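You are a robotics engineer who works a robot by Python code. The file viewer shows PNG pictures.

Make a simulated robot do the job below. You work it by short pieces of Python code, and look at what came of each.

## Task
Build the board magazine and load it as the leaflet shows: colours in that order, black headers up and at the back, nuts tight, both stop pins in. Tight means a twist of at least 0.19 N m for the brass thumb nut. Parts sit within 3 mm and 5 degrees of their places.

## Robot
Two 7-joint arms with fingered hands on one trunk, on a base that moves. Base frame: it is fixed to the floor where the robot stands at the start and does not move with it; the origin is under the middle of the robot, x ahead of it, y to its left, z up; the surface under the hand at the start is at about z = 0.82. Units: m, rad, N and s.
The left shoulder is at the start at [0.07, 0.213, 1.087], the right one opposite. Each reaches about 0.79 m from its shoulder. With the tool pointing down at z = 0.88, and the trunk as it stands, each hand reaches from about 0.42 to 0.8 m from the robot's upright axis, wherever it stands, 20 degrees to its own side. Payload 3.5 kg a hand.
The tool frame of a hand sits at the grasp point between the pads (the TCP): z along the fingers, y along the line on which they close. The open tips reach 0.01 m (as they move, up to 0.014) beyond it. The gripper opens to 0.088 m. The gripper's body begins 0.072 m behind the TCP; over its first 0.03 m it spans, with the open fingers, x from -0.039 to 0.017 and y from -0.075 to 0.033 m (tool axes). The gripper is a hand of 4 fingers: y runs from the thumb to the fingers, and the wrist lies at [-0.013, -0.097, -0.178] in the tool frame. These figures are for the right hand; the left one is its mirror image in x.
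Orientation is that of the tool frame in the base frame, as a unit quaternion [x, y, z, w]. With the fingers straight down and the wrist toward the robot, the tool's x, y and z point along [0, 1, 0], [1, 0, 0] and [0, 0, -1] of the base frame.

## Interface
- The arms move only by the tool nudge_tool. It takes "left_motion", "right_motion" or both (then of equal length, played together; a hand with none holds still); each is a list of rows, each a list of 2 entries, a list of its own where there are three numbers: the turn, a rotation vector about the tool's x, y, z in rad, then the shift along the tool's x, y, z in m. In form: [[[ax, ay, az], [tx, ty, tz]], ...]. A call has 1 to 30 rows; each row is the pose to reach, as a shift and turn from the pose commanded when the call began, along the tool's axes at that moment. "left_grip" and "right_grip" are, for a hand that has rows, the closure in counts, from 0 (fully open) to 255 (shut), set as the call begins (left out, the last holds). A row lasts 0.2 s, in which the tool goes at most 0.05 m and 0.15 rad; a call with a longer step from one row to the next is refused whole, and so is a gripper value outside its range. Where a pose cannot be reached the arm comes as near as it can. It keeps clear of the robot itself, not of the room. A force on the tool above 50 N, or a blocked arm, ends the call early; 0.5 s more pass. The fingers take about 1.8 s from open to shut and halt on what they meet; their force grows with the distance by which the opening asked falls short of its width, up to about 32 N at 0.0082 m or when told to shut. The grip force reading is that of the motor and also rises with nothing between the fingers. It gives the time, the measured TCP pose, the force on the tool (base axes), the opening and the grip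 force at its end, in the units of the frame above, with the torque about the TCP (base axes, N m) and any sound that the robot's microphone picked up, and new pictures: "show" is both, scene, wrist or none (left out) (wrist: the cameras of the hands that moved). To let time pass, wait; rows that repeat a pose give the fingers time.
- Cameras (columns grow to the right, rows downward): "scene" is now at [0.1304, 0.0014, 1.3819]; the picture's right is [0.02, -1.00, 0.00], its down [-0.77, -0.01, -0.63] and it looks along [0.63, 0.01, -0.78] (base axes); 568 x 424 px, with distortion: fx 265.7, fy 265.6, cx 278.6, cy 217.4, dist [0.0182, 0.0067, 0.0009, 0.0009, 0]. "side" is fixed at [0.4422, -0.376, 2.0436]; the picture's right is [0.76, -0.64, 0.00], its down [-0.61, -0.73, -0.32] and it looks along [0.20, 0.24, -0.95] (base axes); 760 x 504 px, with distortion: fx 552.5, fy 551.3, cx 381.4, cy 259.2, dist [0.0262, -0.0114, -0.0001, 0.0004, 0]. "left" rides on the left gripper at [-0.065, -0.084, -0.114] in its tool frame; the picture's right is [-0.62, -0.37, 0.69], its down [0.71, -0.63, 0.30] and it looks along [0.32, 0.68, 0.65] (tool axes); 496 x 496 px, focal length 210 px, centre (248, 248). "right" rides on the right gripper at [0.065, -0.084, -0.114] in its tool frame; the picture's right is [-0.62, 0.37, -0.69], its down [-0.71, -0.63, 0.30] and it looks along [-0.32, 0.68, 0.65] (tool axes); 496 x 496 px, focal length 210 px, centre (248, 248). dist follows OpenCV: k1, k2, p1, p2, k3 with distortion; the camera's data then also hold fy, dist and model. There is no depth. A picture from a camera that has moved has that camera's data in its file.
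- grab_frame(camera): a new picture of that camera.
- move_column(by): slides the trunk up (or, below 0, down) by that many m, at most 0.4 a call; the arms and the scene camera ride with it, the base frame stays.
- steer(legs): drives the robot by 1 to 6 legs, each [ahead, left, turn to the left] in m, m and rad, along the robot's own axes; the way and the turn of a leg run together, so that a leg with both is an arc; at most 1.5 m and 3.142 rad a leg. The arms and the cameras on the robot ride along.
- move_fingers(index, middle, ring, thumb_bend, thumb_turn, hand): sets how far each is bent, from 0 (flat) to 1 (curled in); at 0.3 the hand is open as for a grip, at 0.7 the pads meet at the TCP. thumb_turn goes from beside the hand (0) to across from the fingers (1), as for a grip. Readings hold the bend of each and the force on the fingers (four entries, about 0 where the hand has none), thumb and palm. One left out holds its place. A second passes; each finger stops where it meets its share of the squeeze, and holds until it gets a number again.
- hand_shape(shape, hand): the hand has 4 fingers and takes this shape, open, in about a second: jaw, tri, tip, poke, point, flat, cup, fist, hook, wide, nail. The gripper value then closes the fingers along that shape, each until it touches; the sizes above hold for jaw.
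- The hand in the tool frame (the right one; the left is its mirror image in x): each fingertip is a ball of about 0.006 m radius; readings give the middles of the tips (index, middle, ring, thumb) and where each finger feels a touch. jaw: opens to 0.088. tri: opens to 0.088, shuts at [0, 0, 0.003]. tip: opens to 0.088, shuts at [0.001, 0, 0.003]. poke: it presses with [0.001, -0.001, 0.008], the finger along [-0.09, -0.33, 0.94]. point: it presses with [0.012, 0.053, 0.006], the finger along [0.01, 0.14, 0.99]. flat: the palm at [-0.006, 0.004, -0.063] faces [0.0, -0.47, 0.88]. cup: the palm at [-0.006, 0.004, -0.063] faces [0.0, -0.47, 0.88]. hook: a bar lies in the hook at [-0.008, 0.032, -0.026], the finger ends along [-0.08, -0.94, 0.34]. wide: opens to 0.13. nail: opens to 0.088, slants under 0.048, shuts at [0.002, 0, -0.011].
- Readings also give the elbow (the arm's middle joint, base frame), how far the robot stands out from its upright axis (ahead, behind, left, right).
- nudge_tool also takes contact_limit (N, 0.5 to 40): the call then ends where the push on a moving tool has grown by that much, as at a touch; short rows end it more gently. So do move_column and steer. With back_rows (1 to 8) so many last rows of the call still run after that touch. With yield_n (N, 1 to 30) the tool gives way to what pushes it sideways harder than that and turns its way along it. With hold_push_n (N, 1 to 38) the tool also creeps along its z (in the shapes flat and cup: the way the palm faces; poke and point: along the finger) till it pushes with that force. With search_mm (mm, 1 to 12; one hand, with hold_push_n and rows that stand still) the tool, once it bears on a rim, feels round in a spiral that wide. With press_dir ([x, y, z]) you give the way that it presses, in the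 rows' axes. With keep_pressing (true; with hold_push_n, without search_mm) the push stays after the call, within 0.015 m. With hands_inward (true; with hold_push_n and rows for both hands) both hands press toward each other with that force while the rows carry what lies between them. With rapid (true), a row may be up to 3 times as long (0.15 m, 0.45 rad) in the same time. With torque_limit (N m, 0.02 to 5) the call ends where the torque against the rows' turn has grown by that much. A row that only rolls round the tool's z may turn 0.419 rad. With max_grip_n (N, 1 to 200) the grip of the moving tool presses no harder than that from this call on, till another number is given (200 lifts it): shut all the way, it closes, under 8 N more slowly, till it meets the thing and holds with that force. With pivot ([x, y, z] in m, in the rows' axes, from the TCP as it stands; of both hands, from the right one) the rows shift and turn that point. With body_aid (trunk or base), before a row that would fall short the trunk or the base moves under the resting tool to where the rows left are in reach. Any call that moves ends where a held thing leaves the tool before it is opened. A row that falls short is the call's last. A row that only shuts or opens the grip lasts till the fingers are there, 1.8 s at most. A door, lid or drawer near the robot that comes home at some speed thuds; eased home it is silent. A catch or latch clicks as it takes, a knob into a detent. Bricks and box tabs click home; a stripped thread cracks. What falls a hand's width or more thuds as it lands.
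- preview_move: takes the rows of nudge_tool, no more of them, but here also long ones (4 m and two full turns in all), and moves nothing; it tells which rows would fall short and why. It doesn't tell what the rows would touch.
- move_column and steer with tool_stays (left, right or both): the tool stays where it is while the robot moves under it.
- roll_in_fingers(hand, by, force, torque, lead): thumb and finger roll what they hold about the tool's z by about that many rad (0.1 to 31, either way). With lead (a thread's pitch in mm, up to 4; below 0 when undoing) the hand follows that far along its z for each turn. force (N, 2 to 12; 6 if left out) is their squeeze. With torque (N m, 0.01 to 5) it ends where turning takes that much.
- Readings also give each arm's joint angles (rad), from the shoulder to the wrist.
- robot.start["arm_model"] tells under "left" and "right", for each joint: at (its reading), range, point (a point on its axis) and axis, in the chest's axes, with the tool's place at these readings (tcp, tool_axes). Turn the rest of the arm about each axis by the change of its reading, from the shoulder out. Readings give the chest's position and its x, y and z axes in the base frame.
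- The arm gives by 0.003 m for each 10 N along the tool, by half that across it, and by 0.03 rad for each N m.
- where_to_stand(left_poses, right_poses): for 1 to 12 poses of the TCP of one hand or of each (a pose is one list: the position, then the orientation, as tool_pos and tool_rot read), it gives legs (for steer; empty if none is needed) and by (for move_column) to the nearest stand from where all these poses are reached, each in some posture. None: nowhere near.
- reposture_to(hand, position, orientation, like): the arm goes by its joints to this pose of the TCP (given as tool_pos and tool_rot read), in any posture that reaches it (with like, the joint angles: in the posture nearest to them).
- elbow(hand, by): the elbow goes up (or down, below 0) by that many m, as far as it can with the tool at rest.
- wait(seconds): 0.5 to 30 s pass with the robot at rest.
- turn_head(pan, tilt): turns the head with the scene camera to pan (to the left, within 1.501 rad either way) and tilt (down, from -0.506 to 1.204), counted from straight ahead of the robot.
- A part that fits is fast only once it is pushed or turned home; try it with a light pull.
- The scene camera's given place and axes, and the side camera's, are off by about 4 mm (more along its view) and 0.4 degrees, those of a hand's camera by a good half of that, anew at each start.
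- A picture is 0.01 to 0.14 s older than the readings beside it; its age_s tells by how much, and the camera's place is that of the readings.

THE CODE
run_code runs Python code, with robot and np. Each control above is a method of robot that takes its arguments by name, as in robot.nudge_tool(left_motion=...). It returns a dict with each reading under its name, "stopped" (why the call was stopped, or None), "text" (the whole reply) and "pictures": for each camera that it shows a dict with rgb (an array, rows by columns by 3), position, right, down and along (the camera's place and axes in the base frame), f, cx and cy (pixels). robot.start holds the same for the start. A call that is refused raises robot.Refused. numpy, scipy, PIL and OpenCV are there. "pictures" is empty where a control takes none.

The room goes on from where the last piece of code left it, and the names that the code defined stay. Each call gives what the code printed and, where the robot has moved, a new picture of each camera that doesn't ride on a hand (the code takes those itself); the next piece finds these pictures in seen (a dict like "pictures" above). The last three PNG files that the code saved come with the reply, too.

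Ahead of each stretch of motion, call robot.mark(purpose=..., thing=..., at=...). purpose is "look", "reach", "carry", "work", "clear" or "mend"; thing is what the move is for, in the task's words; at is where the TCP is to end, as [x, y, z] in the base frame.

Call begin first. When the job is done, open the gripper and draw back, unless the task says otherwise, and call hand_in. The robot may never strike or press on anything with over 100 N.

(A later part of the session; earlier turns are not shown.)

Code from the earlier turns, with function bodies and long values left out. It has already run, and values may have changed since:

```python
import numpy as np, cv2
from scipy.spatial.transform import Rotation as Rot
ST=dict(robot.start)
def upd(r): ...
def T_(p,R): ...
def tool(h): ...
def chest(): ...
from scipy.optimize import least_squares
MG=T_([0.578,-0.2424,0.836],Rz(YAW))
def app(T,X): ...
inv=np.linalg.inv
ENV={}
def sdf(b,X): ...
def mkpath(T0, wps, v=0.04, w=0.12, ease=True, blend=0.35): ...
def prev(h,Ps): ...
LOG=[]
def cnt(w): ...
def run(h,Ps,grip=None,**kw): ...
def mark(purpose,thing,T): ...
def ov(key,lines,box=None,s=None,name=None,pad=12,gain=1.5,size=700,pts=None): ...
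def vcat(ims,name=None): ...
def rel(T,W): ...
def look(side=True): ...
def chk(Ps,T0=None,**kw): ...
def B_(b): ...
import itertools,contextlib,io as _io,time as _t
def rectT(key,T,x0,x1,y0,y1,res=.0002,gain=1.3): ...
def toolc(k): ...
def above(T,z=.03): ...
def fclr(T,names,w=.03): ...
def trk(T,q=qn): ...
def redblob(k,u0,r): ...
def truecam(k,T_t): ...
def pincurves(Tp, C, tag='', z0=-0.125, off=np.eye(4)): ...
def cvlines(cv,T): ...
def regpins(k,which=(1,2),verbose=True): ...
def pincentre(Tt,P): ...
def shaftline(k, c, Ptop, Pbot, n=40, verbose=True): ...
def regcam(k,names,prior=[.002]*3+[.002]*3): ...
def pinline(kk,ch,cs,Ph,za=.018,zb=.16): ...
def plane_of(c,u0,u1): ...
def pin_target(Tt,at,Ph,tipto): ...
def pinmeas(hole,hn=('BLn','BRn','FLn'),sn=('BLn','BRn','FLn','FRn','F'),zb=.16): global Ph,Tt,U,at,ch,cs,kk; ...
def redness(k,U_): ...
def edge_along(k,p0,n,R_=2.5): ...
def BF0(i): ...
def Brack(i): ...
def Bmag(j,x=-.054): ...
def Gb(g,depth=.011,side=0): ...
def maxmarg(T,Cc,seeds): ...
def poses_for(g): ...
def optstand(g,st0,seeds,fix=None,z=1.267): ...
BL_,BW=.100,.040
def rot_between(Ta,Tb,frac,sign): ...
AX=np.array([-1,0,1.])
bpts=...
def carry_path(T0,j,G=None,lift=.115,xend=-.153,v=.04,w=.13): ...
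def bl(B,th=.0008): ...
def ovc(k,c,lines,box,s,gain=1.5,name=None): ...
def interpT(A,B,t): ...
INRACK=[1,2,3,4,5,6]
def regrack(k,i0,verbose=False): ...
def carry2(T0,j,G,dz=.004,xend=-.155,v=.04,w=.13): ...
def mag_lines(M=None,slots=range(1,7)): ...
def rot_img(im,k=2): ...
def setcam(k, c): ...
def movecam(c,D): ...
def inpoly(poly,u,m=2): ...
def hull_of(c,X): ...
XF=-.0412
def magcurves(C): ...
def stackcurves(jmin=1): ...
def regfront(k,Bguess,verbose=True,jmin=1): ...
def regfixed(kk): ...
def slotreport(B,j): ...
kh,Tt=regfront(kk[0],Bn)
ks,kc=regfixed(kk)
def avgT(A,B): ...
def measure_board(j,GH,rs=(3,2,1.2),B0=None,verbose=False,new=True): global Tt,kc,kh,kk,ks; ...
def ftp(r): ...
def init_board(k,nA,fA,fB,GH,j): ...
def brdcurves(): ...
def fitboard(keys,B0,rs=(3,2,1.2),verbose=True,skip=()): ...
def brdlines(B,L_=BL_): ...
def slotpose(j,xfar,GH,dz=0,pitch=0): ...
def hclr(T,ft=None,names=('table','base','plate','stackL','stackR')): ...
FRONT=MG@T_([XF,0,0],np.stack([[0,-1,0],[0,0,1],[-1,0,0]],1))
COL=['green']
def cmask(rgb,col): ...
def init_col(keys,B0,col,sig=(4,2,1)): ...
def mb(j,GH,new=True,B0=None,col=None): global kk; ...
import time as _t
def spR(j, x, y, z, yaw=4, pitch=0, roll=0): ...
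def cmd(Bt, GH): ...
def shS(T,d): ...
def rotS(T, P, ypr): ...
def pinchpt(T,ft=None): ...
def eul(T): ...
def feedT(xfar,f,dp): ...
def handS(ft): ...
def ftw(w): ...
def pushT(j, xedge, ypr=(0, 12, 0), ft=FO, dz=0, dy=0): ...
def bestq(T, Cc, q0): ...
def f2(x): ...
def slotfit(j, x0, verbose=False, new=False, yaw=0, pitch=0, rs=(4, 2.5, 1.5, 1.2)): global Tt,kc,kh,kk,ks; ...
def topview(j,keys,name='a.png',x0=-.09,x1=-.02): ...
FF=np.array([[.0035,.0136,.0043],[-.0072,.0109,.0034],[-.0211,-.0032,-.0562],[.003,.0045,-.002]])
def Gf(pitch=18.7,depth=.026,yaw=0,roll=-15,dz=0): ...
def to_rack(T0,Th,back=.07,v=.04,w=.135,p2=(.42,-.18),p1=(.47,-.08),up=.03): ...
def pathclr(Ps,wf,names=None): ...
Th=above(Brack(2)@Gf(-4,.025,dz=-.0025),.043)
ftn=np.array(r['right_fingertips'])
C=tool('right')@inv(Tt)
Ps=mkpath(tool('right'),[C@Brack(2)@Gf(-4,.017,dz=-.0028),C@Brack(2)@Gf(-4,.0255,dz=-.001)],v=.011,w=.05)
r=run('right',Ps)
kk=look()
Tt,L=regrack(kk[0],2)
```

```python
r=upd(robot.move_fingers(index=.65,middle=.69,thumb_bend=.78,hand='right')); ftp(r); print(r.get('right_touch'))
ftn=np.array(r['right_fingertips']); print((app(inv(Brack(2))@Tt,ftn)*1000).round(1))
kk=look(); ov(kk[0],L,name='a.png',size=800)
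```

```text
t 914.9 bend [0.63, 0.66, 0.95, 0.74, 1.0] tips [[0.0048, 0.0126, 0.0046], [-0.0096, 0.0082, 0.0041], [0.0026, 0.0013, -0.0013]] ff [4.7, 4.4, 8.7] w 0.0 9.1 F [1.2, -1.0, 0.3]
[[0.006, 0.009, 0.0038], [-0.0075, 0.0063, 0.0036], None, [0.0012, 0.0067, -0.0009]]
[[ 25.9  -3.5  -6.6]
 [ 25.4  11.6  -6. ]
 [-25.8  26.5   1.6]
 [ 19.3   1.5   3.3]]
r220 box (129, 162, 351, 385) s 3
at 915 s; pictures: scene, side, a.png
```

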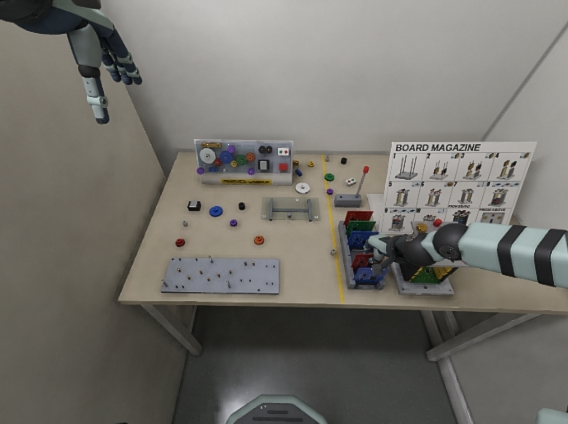

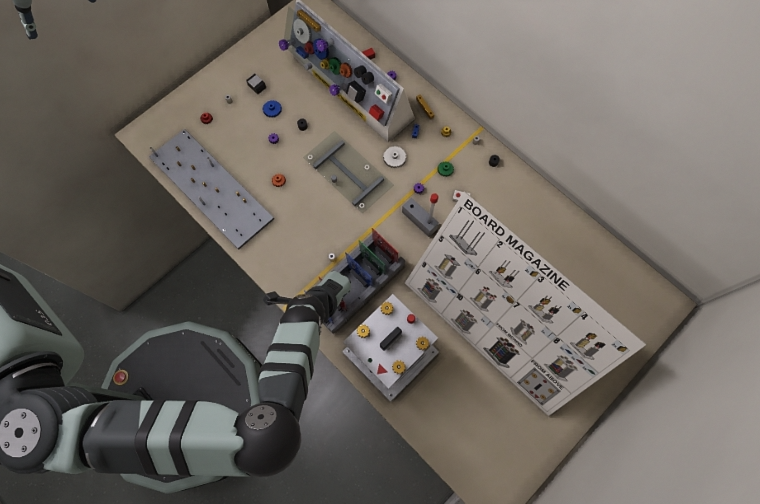

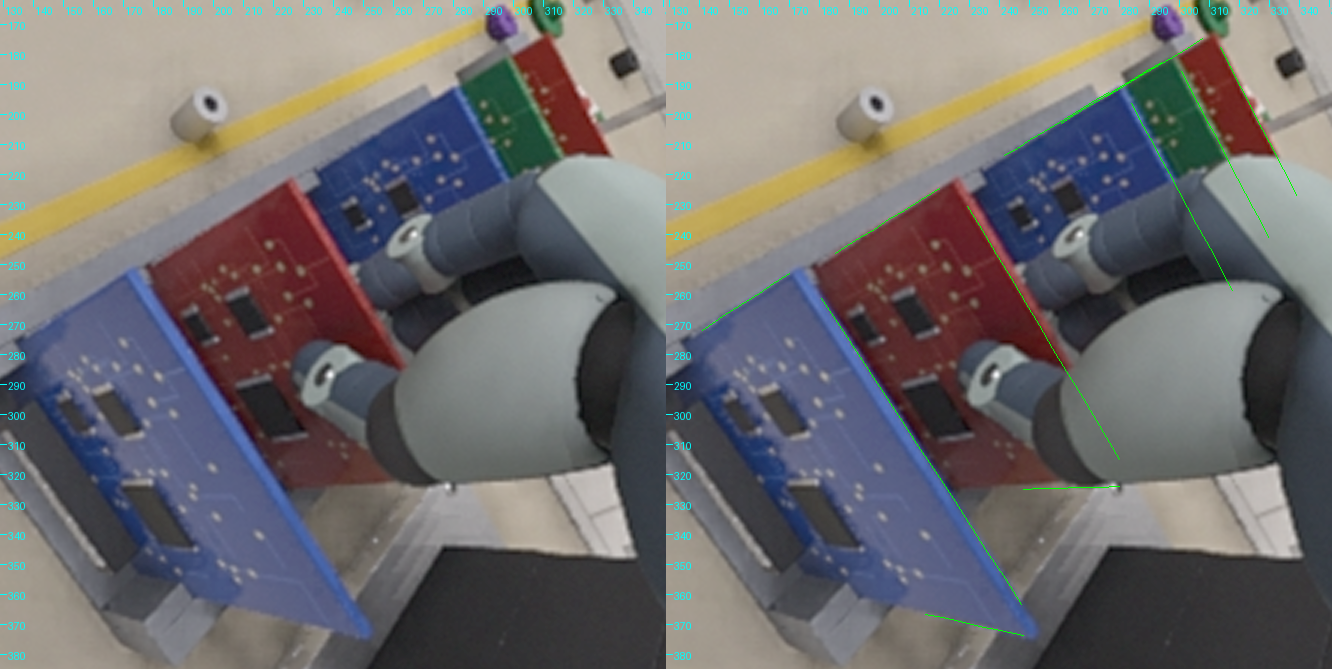

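```python
ENV.pop('brd2'); INRACK.remove(2); COL[0]='red'
C=tool('right')@inv(Tt); BR_=Brack(2); M=pinchpt(Tt,ftn)
def tilt(T,P,ax,deg): 
    R=Rot.from_rotvec(np.radians(deg)*ax).as_matrix(); return T_(P+R@(T[:3,3]-P),R@T[:3,:3])
ay=BR_[:3,1]
W=[above(tilt(Tt,M,ay,a),l/1000) for l,a in((2,2),(6,6),(10.5,11),(15.5,16),(21,20),(29,23),(42,23),(62,23),(85,23),(104,23),(115,23))]
pathclr(W,lambda i:ftn); Ps=[C@T for T in W]; prev('right',Ps); chk(Ps,nofing=True)
mark('carry','red board',Ps[-1])
r=run('right',Ps); ftp(r); print(r.get('right_touch'))
kk=look(); G0=inv(above(BR_,.115))@W[-1]
ov(kk[0],brdlines(toolc(kk[0])@inv(G0)),name='a.png',size=800)
```

```text
[(9.8, 'brd1', 2, 23), (35.6, 'brd4', 0, 16), (57.4, 'plate', 5, 27), (76.5, 'nutFL', 8, 29)]
every row is in reach
33 rows; ik err 0.0002; margin 0.34; q [ 2.    1.21  0.75  2.18  0.24  0.62 -1.33] elbow [ 0.25  -0.332  1.298] 
   [(0.03, 'brd1', 'hand', 0), (0.049, 'nutFL', 'hand', 0), (0.052, 'plate', 'hand', 0), (0.06, 'rodFL', 'hand', 0), (0.062, 'brd4', 'hand', 0), (0.063, 'stackL', 'hand', 2)]
t 917.4 stopped: None | pos [0.5505, -0.0821, 1.0191] F [-0.7, 0.4, -0.2] M [0.03, -0.01, -0.01] w 0.0 ff 9.4
  q [2.009, 1.215, 0.737, 2.18, 0.234, 0.616, -1.335] elbow [0.2503, -0.3311, 1.2964] chest [0.0261, 0.1339, 1.2677] fingers [5.3, 3.9, 0.0, 0.1, 9.2, 0.0]
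  extra {'right_touch': [[0.0069, 0.0101, 0.0019], [-0.0065, 0.0056, 0.0029], None, [0.0023, 0.0068, 0.0002]], "right joints allow a turn about the tool's z of": [0.349, -3.142]}
  err mm [ 0.6021 -0.6942  0.006 ] deg [ 0.3357 -0.042   0.2837]
t 917.4 bend [0.63, 0.66, 0.95, 0.75, 1.0] tips [[0.0056, 0.0144, 0.0032], [-0.0083, 0.0089, 0.0045], [0.0024, 0.0042, -0.0029]] ff [5.3, 3.9, 9.2] w 0.0 9.4 F [-0.7, 0.4, -0.2]
[[0.0069, 0.0101, 0.0019], [-0.0065, 0.0056, 0.0029], None, [0.0023, 0.0068, 0.0002]]
r221 box (125, 206, 300, 361) s 4
at 917 s; pictures: scene, side, a.png
```

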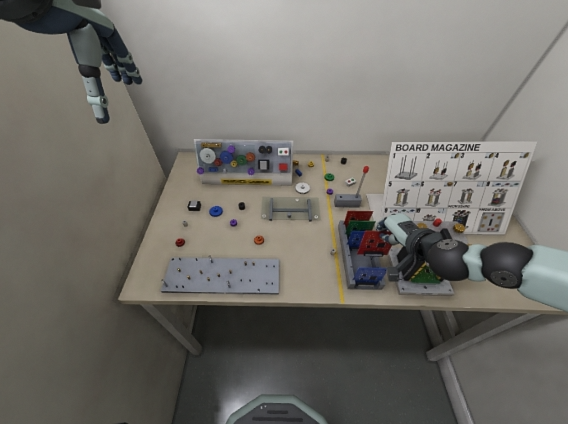

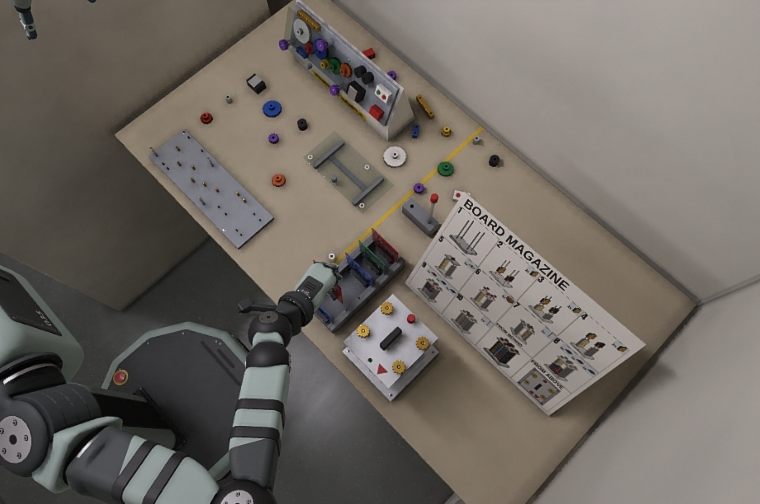

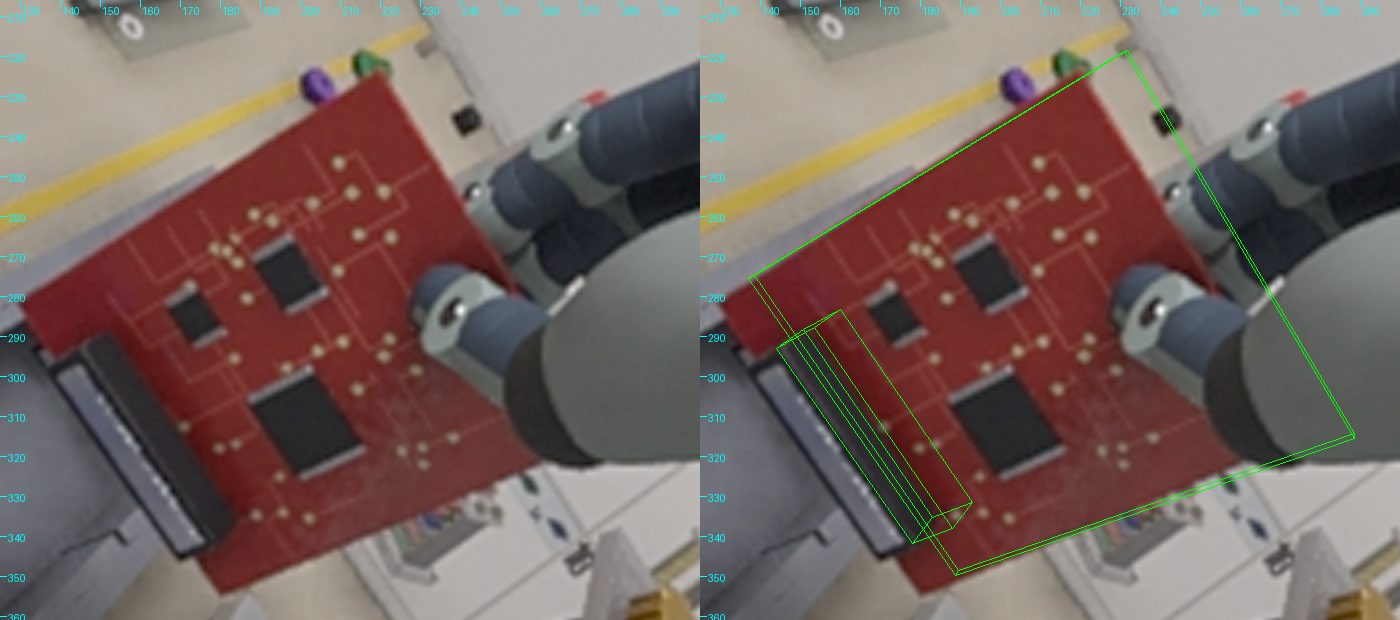

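```python
def inhand(k,G0,col,show=True):
    Tc=toolc(k); Bi=init_col([k],Tc@inv(G0),col); Bh=fitboard([k],Bi,rs=(3,2,1.5,1.2,1.2),verbose=False); G=inv(Bh)@Tc
    print('tool in board',eul(MG@G),(app(G,np.array(ST['right_fingertips']))*1000).round(1).tolist())
    if show: ov(k,brdlines(Bh),name='a.png',size=700)
    return G
GH=inhand(kk[0],T_([-.01,0,0],np.eye(3))@G0,'red'); print(eul(MG@G0)); print((app(GH,np.array([t for t in r['right_touch'] if t is not None]))*1000).round(1))
print((app(inv(BR_),(toolc(kk[0])@inv(GH))[:3,3])*1000).round(1))
```

```text
tool in board [ -2.4  21.5 -15.7] [[11.3, -3.3, -5.8], [13.5, 11.5, -5.1], [-29.2, 29.9, 23.6], [9.1, 2.8, 4.7]]
r221 box (117, 210, 288, 367) s 4
[ -0.1  19.  -13.9]
[[11.7 -3.3 -1.1]
 [13.3 10.7 -1.1]
 [11.   2.1  1.2]]
[-108.1   -0.7   -3.2]
at 917 s; pictures: a.png
```

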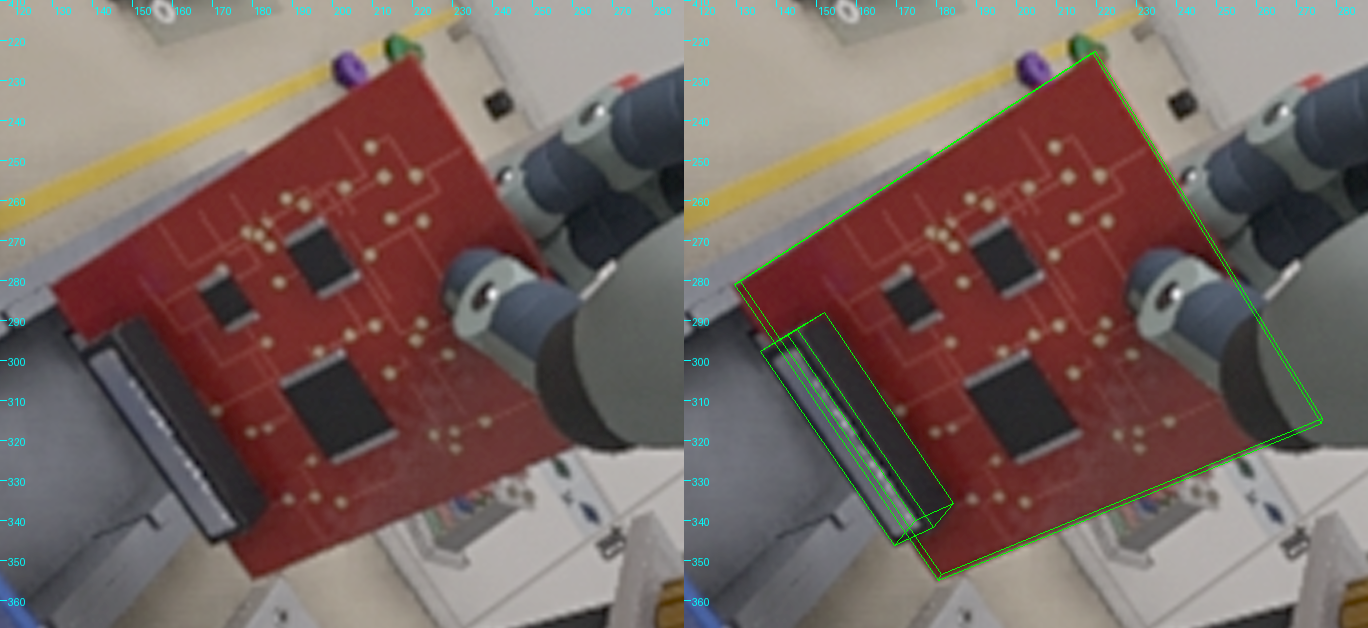

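```python
r=upd(robot.wait(seconds=1.5)); ftp(r); print(r.get('right_touch'))
kk=look(); G1=inhand(kk[0],GH,'red'); rel(inv(G1),inv(GH))
```

```text
t 918.9 bend [0.63, 0.66, 0.95, 0.75, 1.0] tips [[0.0056, 0.0144, 0.0032], [-0.0083, 0.0089, 0.0045], [0.0024, 0.0042, -0.0029]] ff [5.2, 3.8, 9.2] w 0.0 9.1 F [0.3, -0.5, -0.1]
[[0.0067, 0.0097, 0.0022], [-0.0072, 0.0053, 0.0022], None, [0.0019, 0.0081, 0.0004]]
tool in board [ -2.2  21.4 -15.2] [[11.4, -3.3, -6.1], [13.7, 11.5, -5.3], [-29.2, 29.7, 23.5], [9.2, 2.7, 4.4]]
r222 box (117, 210, 288, 366) s 4
pos mm [-0.14  0.08  0.31] rot deg [-0.43  0.06 -0.04]
at 919 s; pictures: scene, side, a.png
```

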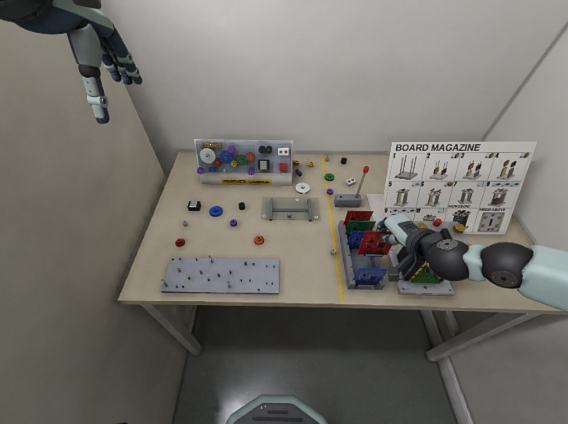

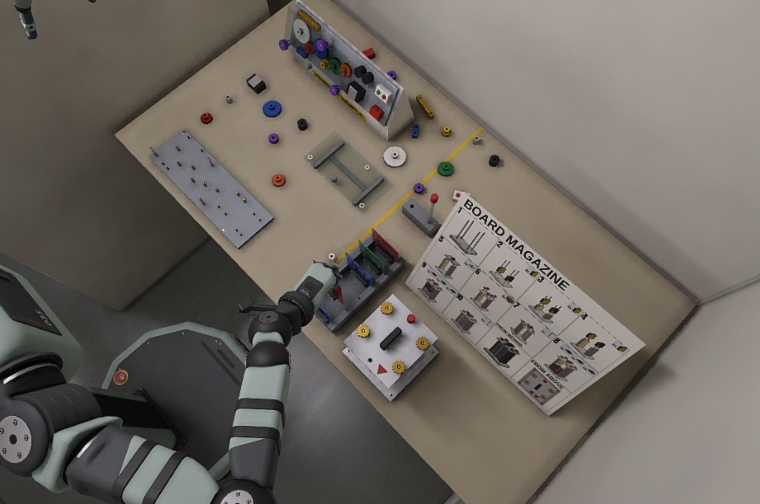

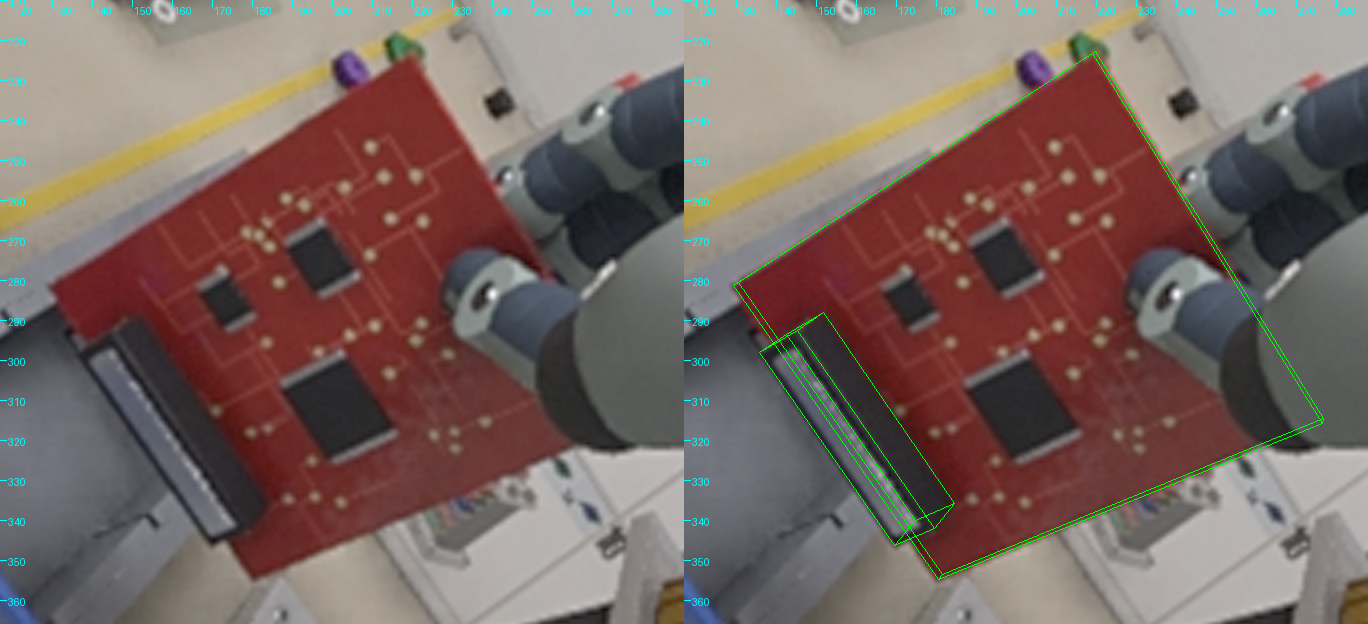

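```python
GH=avgT(GH,G1); print(bpts.shape)
def carry3(T0,j,G,dz=.006,xend=-.152,v=.04,w=.13,p1=(.48,-.085),p2=(.42,-.17),xF=-.185,zt=1.034):
    E=above(Bmag(j,xend),dz)@G; F_=above(Bmag(j,xF),dz+.004)@G; U_=T0.copy(); U_[2,3]=max(zt,T0[2,3]+.004)
    for sgn in(AX,-AX):
        Rm=rot_between(U_,E,.5,sgn)
        if (-Rm[:,1])[1]>0: break
    R_=lambda f:rot_between(U_,E,f,sgn)
    return mkpath(T0,[U_,T_([min(T0[0,3]-.05,p1[0]),p1[1],U_[2,3]+.002],R_(.27)),T_([p2[0],p2[1],max(.97,E[2,3]+.03)],R_(.68)),F_,E],v=v,w=w)
for kw in(dict(),dict(p2=(.40,-.17)),dict(p1=(.47,-.09),p2=(.41,-.18))):
    Ps=carry3(tool('right'),2,GH,**kw); print(len(Ps)); chk(Ps,held=app(inv(GH),bpts),w=.002,nofing=True); 
Ps=carry3(tool('right'),2,GH); prev('right',Ps)
```

```text
(22, 3)
26
78 rows; ik err 0.0013; margin 0.00; q [1.78 1.48 0.45 2.13 0.16 0.78 1.54] elbow [ 0.173 -0.363  1.25 ] 
   [(0.01, 'stackL*', 'held', 77), (0.01, 'stackR*', 'held', 77), (0.016, 'brd1*', 'held', 10), (0.018, 'rodFL*', 'held', 77), (0.018, 'rodFR*', 'held', 77), (0.021, 'plate*', 'held', 53)]
26
78 rows; ik err 0.0086; margin 0.00; q [1.75 1.49 0.49 2.13 0.16 0.78 1.54] elbow [ 0.172 -0.363  1.249] 
   [(0.01, 'stackL*', 'held', 77), (0.01, 'stackR*', 'held', 77), (0.016, 'brd1*', 'held', 10), (0.018, 'rodFL*', 'held', 77), (0.018, 'rodFR*', 'held', 77), (0.028, 'plate*', 'held', 55)]
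26
78 rows; ik err 0.0070; margin 0.00; q [ 2.01  0.97 -0.16  2.13 -0.2   0.78  1.87] elbow [ 0.286 -0.308  1.311] 
   [(0.01, 'stackL*', 'held', 77), (0.01, 'stackR*', 'held', 77), (0.016, 'brd1*', 'held', 10), (0.018, 'rodFL*', 'held', 77), (0.018, 'rodFR*', 'held', 77), (0.02, 'plate*', 'held', 53)]
right hand would fall short: row 11, 12 (row 11: joint 4 at its end (1 is at the shoulder); short by 0.012 m and 0.122 rad; another posture of the arm reaches the last pose; with body_aid the robot looks for a place from which the rows are in reach)
at 919 s; pictures: scene, side
```

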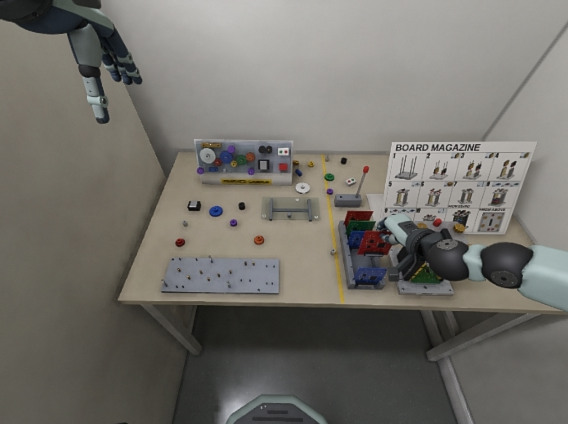

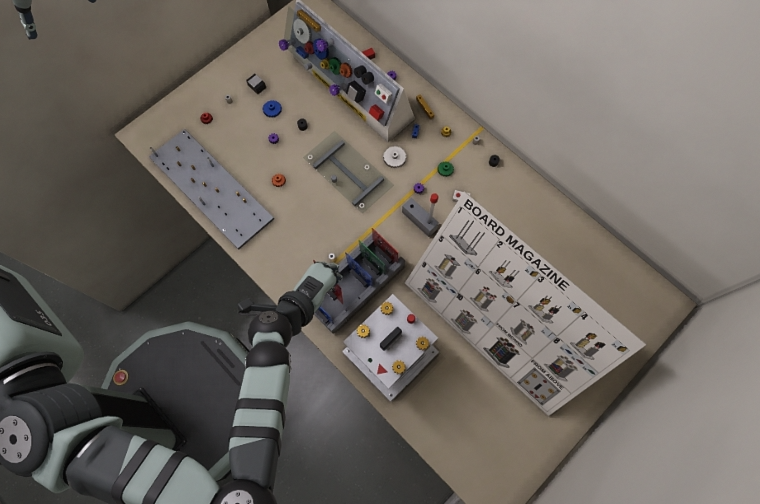

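```python
WR=np.array([-.013,-.097,-.178])
def shoulder(Cc): return app(Cc,[.0675,-.213,0])
dd=np.array([[l[0][3],np.linalg.norm(app(l[1],WR)-shoulder(l[2]))] for l in LOG]); print(dd[np.argsort(-dd[:,0])[:6]].round(3), np.polyfit(dd[dd[:,0]>1.8,0],dd[dd[:,0]>1.8,1],1))
HS0=handS(FF); CAMP=np.array([[.065,-.084,-.114,.03],[.04,-.09,-.14,.035],[-.013,-.075,-.14,.045],[-.013,-.097,-.178,.05]])
gx,gy=np.meshgrid(np.linspace(0,BL_,6),np.linspace(-BW,BW,6)); BP=np.vstack([np.stack([gx.ravel(),gy.ravel(),0*gx.ravel()],1),[[.0955,s*.025,.009] for s in(-1,0,1)]])
def optcarry(T0,E,Fw,G=None,ft=FF,dmin=.30,clr=.022,x0=None,U_=None,v=.04,w=.13,rev=False):
    U_=T0 if U_ is None else U_
    for sgn in(AX,-AX):
        Rm=rot_between(U_,E,.5,sgn)
        if (-Rm[:,1])[1]>0: break
    sh_=shoulder(chest()); Sp=np.vstack([handS(ft),CAMP]+([np.c_[app(inv(G),BP),np.zeros(len(BP))]] if G is not None else []))
    NB=[n for n in ENV if n[:3] in('brd','nut','pla','sta','rac','rod','han','slo','bas','tab')]
    fr=(.2,.45,.72); Rs=[rot_between(U_,E,f,sgn) for f in fr]
    def wps(x): return [T_(x[6*i:6*i+3],Rot.from_rotvec(x[6*i+3:6*i+6]*5).as_matrix()@Rs[i]) for i in range(3)]
    def res(x):
        W=[U_]+wps(x)+[Fw]; Ts=[interpT(a,b,t) for a,b in zip(W[:-1],W[1:]) for t in(.25,.5,.75,1)][:-1]
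        X=np.vstack([app(T,Sp[:,:3]) for T in Ts]); rr=np.tile(Sp[:,3],len(Ts)); d=np.min([sdf(ENV[n],X)-rr for n in NB],0).reshape(len(Ts),-1).min(1)
        need=np.full(len(Ts),clr); need[:2]=[.6*clr,.8*clr]
        wd=np.array([np.linalg.norm(app(T,WR)-sh_) for T in Ts]); P=np.array([T[:3,3] for T in W])
        return np.concatenate([np.maximum(need-d,0)*30,np.maximum(dmin-wd,0)*20,np.diff(P,axis=0).ravel(),np.diff(P,2,axis=0).ravel(),x.reshape(3,6)[:,3:].ravel()*1.5])
    x=np.array([[min(U_[0,3]-.03,.56),-.08,max(1.03,U_[2,3]),0,0,0],[.47,-.11,1.0,0,0,0],[.42,-.19,max(.95,E[2,3]+.02),0,0,0]]).ravel() if x0 is None else x0
    s=least_squares(res,x,diff_step=None,x_scale=.01,max_nfev=40); print('cost',round(s.cost,4),s.x.reshape(3,6).round(3).tolist())
    return wps(s.x)
def carry4(T0,j,G,dz=.006,xend=-.152,xF=-.18,dmin=.30,U_=None,v=.04,w=.13,pre=[]):
    E=above(Bmag(j,xend),dz)@G; F_=above(Bmag(j,xF),dz+.004)@G; U_=above(T0,.012) if U_ is None else U_
    return mkpath(T0,pre+[U_]+optcarry(T0,E,F_,G,dmin=dmin,U_=U_)+[F_,E],v=v,w=w)
t0=_t.time(); Ps=carry4(tool('right'),2,GH,dmin=.29); print(len(Ps),_t.time()-t0); chk(Ps,held=app(inv(GH),BP),w=.002,nofing=True); prev('right',Ps)
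print([round(float(np.linalg.norm(app(T,WR)-shoulder(chest()))),3) for T in Ps])
```

```text
[[2.428 0.257]
 [2.412 0.266]
 [2.393 0.271]
 [2.393 0.271]
 [2.388 0.272]
 [2.353 0.28 ]] [-0.2326  0.8279]
cost 0.0175 [[0.505, -0.138, 1.038, 0.002, 0.004, 0.021], [0.451, -0.175, 0.991, 0.024, -0.008, 0.04], [0.415, -0.208, 0.934, -0.007, -0.025, 0.019]]
27 5.739222764968872
81 rows; ik err 0.0002; margin 0.20; q [2.55 2.27 0.26 2.11 0.69 0.88 1.03] elbow [ 0.047 -0.309  1.098] 
   [(0.01, 'stackL*', 'held', 80), (0.01, 'stackR*', 'held', 80), (0.018, 'rodFL*', 'held', 80), (0.018, 'rodFR*', 'held', 80), (0.02, 'brd1*', 'held', 8), (0.021, 'plate*', 'held', 47)]
every row is in reach
[0.32, 0.313, 0.306, 0.3, 0.295, 0.292, 0.29, 0.29, 0.29, 0.29, 0.291, 0.291, 0.291, 0.29, 0.29, 0.29, 0.291, 0.292, 0.294, 0.296, 0.298, 0.301, 0.304, 0.308, 0.313, 0.324, 0.336]
at 919 s; pictures: scene, side
```

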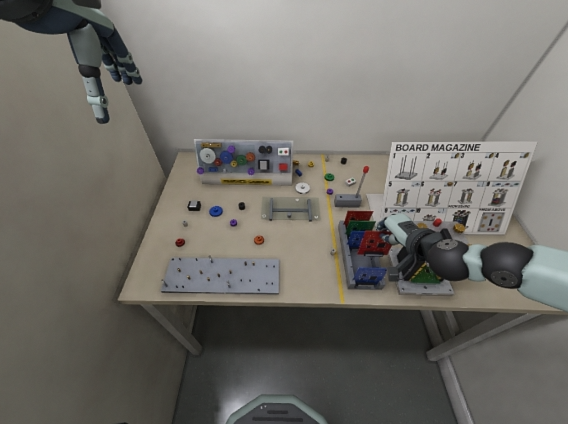

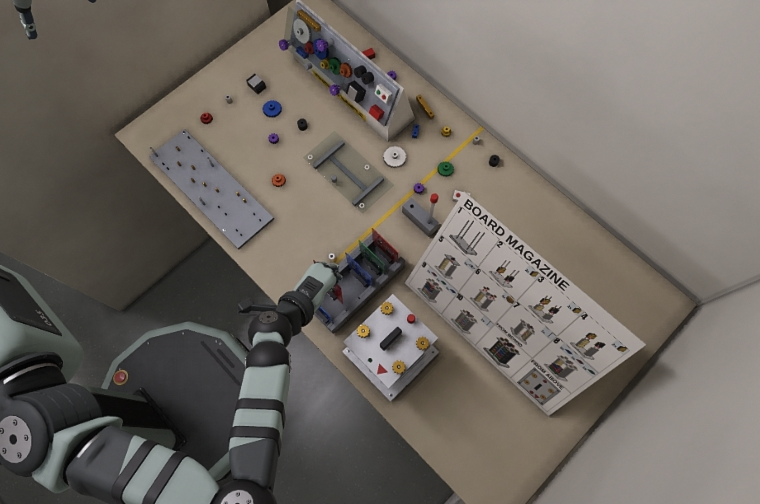

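```python
mark('carry','red board',Ps[-1])
r=run('right',Ps); ftp(r); print(r.get('right_touch'))
B,GH2=mb(2,GH); S=Bmag(2,0); print(eul(MG@GH2),(app(GH2,np.array(r['right_fingertips']))*1000).round(1).tolist())
rectT(kh,FRONT,-.06,.06,.015,.075,res=.0001,gain=1.6).save('b.png')
```

```text
t 924.9 stopped: None | pos [0.4365, -0.2476, 0.8862] F [-0.4, -0.1, -0.8] M [0.01, 0.01, 0.0] w 0.0 ff 9.5
  q [2.513, 2.22, 0.244, 2.124, 0.628, 0.862, 1.054] elbow [0.0462, -0.3173, 1.1138] chest [0.0245, 0.1333, 1.2689] fingers [5.5, 4.2, 0.0, 0.0, 9.4, 0.1]
  extra {'right_touch': [[0.0072, 0.0108, 0.0032], [-0.0068, 0.0058, 0.0027], None, [0.002, 0.0082, 0.0002]], "right joints allow a turn about the tool's z of": [2.618, -0.175]}
  err mm [-2.5531  0.909   1.4131] deg [-0.0464 -0.1969  0.0425]
t 924.9 bend [0.62, 0.66, 0.95, 0.75, 1.0] tips [[0.0056, 0.0144, 0.0032], [-0.0083, 0.0089, 0.0045], [0.0024, 0.0042, -0.0029]] ff [5.5, 4.2, 9.4] w 0.0 9.5 F [-0.4, -0.1, -0.8]
[[0.0072, 0.0108, 0.0032], [-0.0068, 0.0058, 0.0027], None, [0.002, 0.0082, 0.0002]]
far L [-58.   43.7  12.6] far R [-53.9 -36.    7.8] near L [-157.8   38.5   14.5] near R [-153.8  -41.2    9.6] roll,pitch,yaw deg [3.43 1.14 2.94]
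far L [-55.4  45.5   6. ] far R [-51.  -34.4   4.3] near L [-155.2   39.9    9.5] near R [-150.8  -40.     7.7] roll,pitch,yaw deg [1.2  2.02 3.18]
far L [-55.5  45.6   5.9] far R [-51.2 -34.3   4.8] near L [-155.3   40.1    8.5] near R [-151.   -39.8    7.4] roll,pitch,yaw deg [0.78 1.49 3.11]
change in hand: pos mm [ 2.87  1.01 -3.81] rot deg [-2.42  0.67  0.17]
r223c box (120, 235, 270, 355) s 5.5
sc223c box (405, 269, 468, 322) s 5
sd223c box (318, 344, 391, 418) s 4
[ -5.8  19.6 -16.6] [[11.2, -3.2, -5.9], [14.3, 11.5, -5.4], [-28.3, 32.7, 21.7], [9.0, 3.2, 4.3]]
at 925 s; pictures: scene, side, a.png, b.png
```

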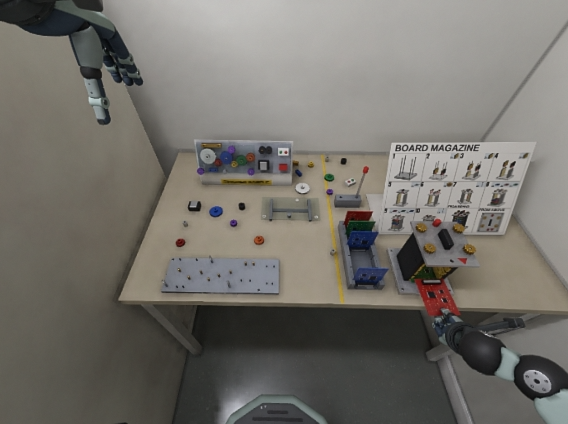

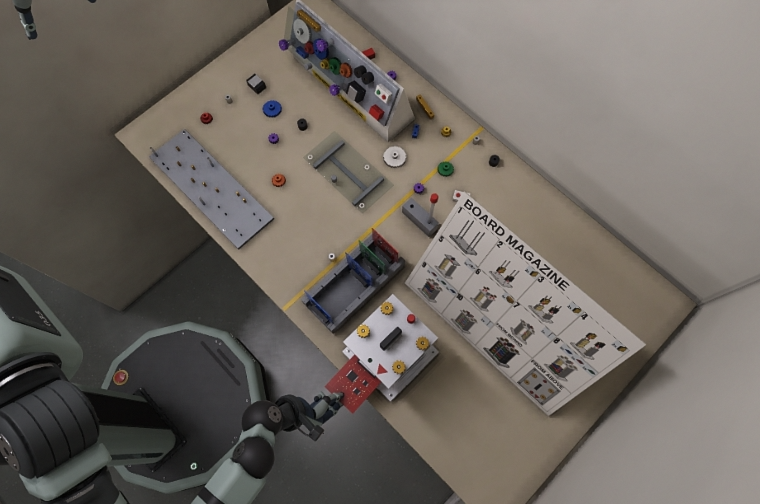

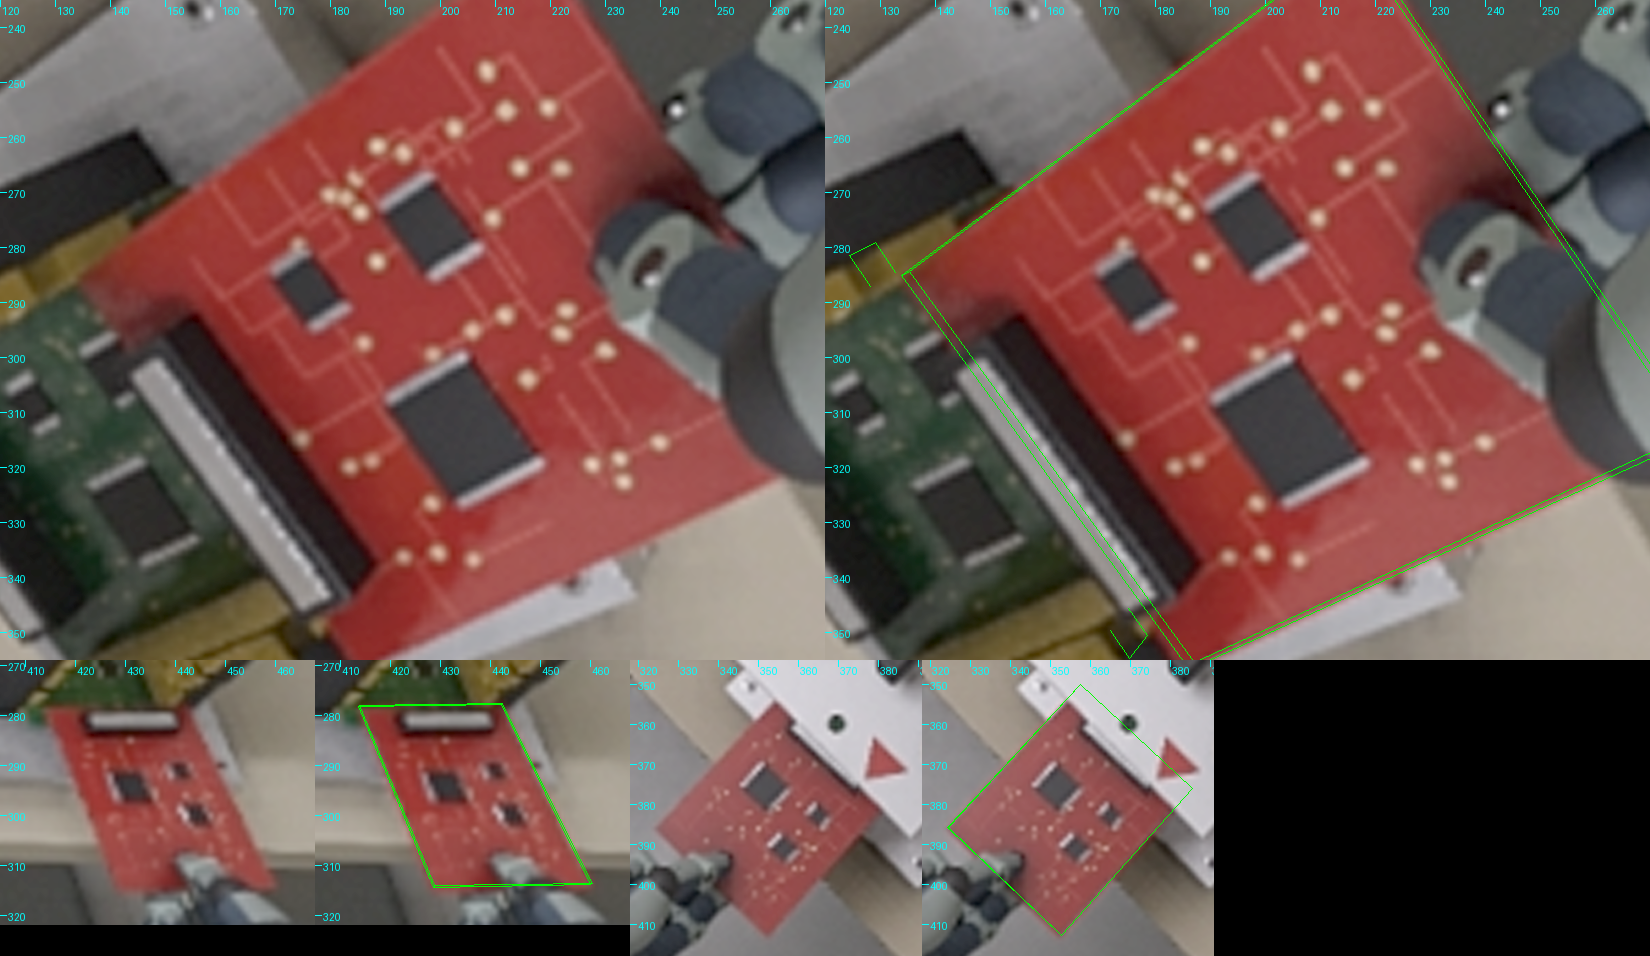

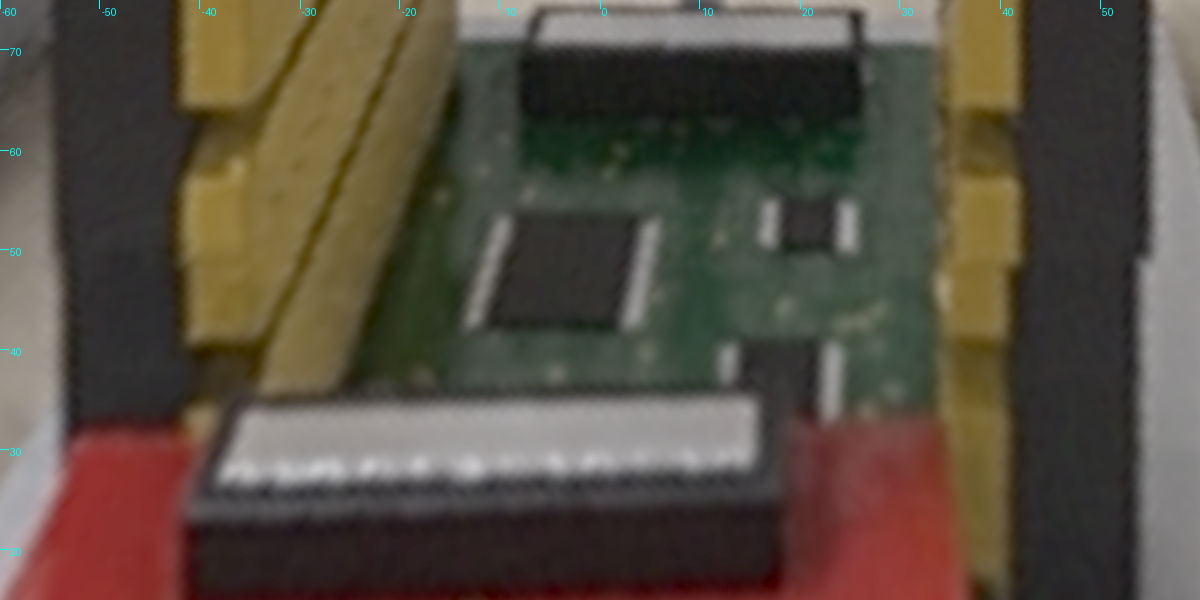

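```python
def measure_board(j,GH,rs=(3,2,1.2),B0=None,verbose=False,new=True):
    global kk,kh,ks,kc,Tt
    if new: kk=look()
    Bn=toolc(kk[0])@inv(GH); kh,Tt=regfront(kk[0],Bn,verbose,jmin=j); ks,kc=regfixed(kk)
    B2=fitboard([kh],Tt@inv(GH) if B0 is None else B0,rs,verbose); slotreport(B2,j); B3=fitboard([kh,ks,kc],B2,verbose=verbose); slotreport(B3,j); B=avgT(B2,B3); G=inv(B)@Tt
    print('change in hand:',end=' '); rel(inv(G),inv(GH))
    z=.012+.024*(j-1); mouth=[app(MG,[[XF,s*.0357,z-.0028],[XF,s*.0418,z-.0028],[XF,s*.0418,z+.0028],[XF,s*.0357,z+.0028]]) for s in(1,-1)]
    with contextlib.redirect_stdout(_io.StringIO()):
        a=ov(kh,brdlines(B)[:6]+mouth,pad=6,size=600)
    b=rectT(kh,FRONT,-.06,.06,z-.012,z+.032,res=.0001,gain=1.7); vcat([a,b],'a.png'); return B,G
B2=spR(2,-44.5,-39,1.0,3,1,0)
Ps=mkpath(tool('right'),[cmd(B2,GH2)],v=.003,w=.025); print(len(Ps))
mark('carry','red board',Ps[-1])
r=run('right',Ps); ftp(r)
B,GH3=measure_board(2,GH2,rs=(3,2,1.5,1.2),verbose=True)
```

```text
5
t 926.3 stopped: None | pos [0.4452, -0.2514, 0.8798] F [-0.3, -0.1, 0.3] M [-0.02, 0.01, -0.01] w 0.0 ff 9.5
  q [2.543, 2.225, 0.195, 2.084, 0.548, 0.866, 0.979] elbow [0.0532, -0.3143, 1.1058] chest [0.0247, 0.1332, 1.2689] fingers [5.6, 4.2, 0.0, 0.0, 9.4, 0.1]
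  extra {'right_touch': [[0.007, 0.0114, 0.0031], [-0.007, 0.0064, 0.0029], None, [0.0022, 0.0084, -0.0001]], "right joints allow a turn about the tool's z of": [2.793, -0.175]}
  err mm [ 1.8096 -0.0386 -0.9439] deg [-0.1737  0.1503  0.0395]
t 926.3 bend [0.62, 0.66, 0.95, 0.75, 1.0] tips [[0.0056, 0.0144, 0.0032], [-0.0083, 0.0089, 0.0045], [0.0024, 0.0042, -0.0029]] ff [5.6, 4.2, 9.4] w 0.0 9.5 F [-0.3, -0.1, 0.3]
r224 {'ps+1': (8, 0.12, 0.12), 'ps-1': (9, 0.01, 0.06), 'outL': (13, -0.07, 0.22), 'midL': (10, -0.18, 0.19), 'loL': (5, -0.57, 0.57), 'hiL': (12, -0.0, 0.21), 'outR': (16, -0.31, 0.31), 'midR': (14, 0.26, 0.26), 'inR': (9, 0.09, 0.21), 'loR': (1, 0.53, 0.53), 'hiR': (9, -0.14, 0.14)}
sd [0.22 0.07 0.17 1.09 7.13 1.23]
pos mm [-0.96 -1.44  1.4 ] rot deg [-0.06 -0.84  0.13]
r224c {'near': (6, -0.01, 0.14), 'sideA': (16, -0.08, 0.24), 'sideB': (11, 0.01, 0.11), 'farA': (2, -0.51, 0.51), 'farB': (2, 0.46, 0.46), 'hN': (16, 0.05, 0.05), 'hL': (4, -0.26, 0.26), 'hR': (4, 0.16, 0.16)}
sd [0.28 0.2  0.6  6.94 5.55 3.27]
far L [-48.4  40.6  -0.5] far R [-44.  -39.3  -0.9] near L [-148.2   35.1    0.6] near R [-143.8  -44.8    0.3] roll,pitch,yaw deg [0.24 0.68 3.16]
r224c {'near': (6, -0.09, 0.15), 'sideA': (16, -0.12, 0.28), 'sideB': (11, -0.08, 0.12), 'farA': (2, -0.27, 0.27), 'farB': (2, 0.76, 0.76), 'hN': (16, 0.07, 0.08), 'hL': (4, -0.4, 0.4), 'hR': (4, 0.14, 0.14)}
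sd224c {'oA': (10, 0.33, 0.33), 'oB': (10, 0.38, 0.38), 'oN': (8, 0.06, 0.06)}
sc224c {'oA': (10, 0.01, 0.12), 'oB': (10, 0.07, 0.15), 'oN': (7, 0.36, 0.36), 'oF': (2, 0.05, 0.52)}
sd [0.17 0.2  0.41 5.7  4.5  2.8 ]
far L [-48.6  40.5  -0.7] far R [-44.5 -39.4  -0.1] near L [-148.4   35.5    0.8] near R [-144.4  -44.4    1.4] roll,pitch,yaw deg [-0.45  0.9   2.92]
change in hand: pos mm [-0.9  -0.03 -0.71] rot deg [ 0.08 -0.99 -0.09]
at 926 s; pictures: scene, side, a.png
```

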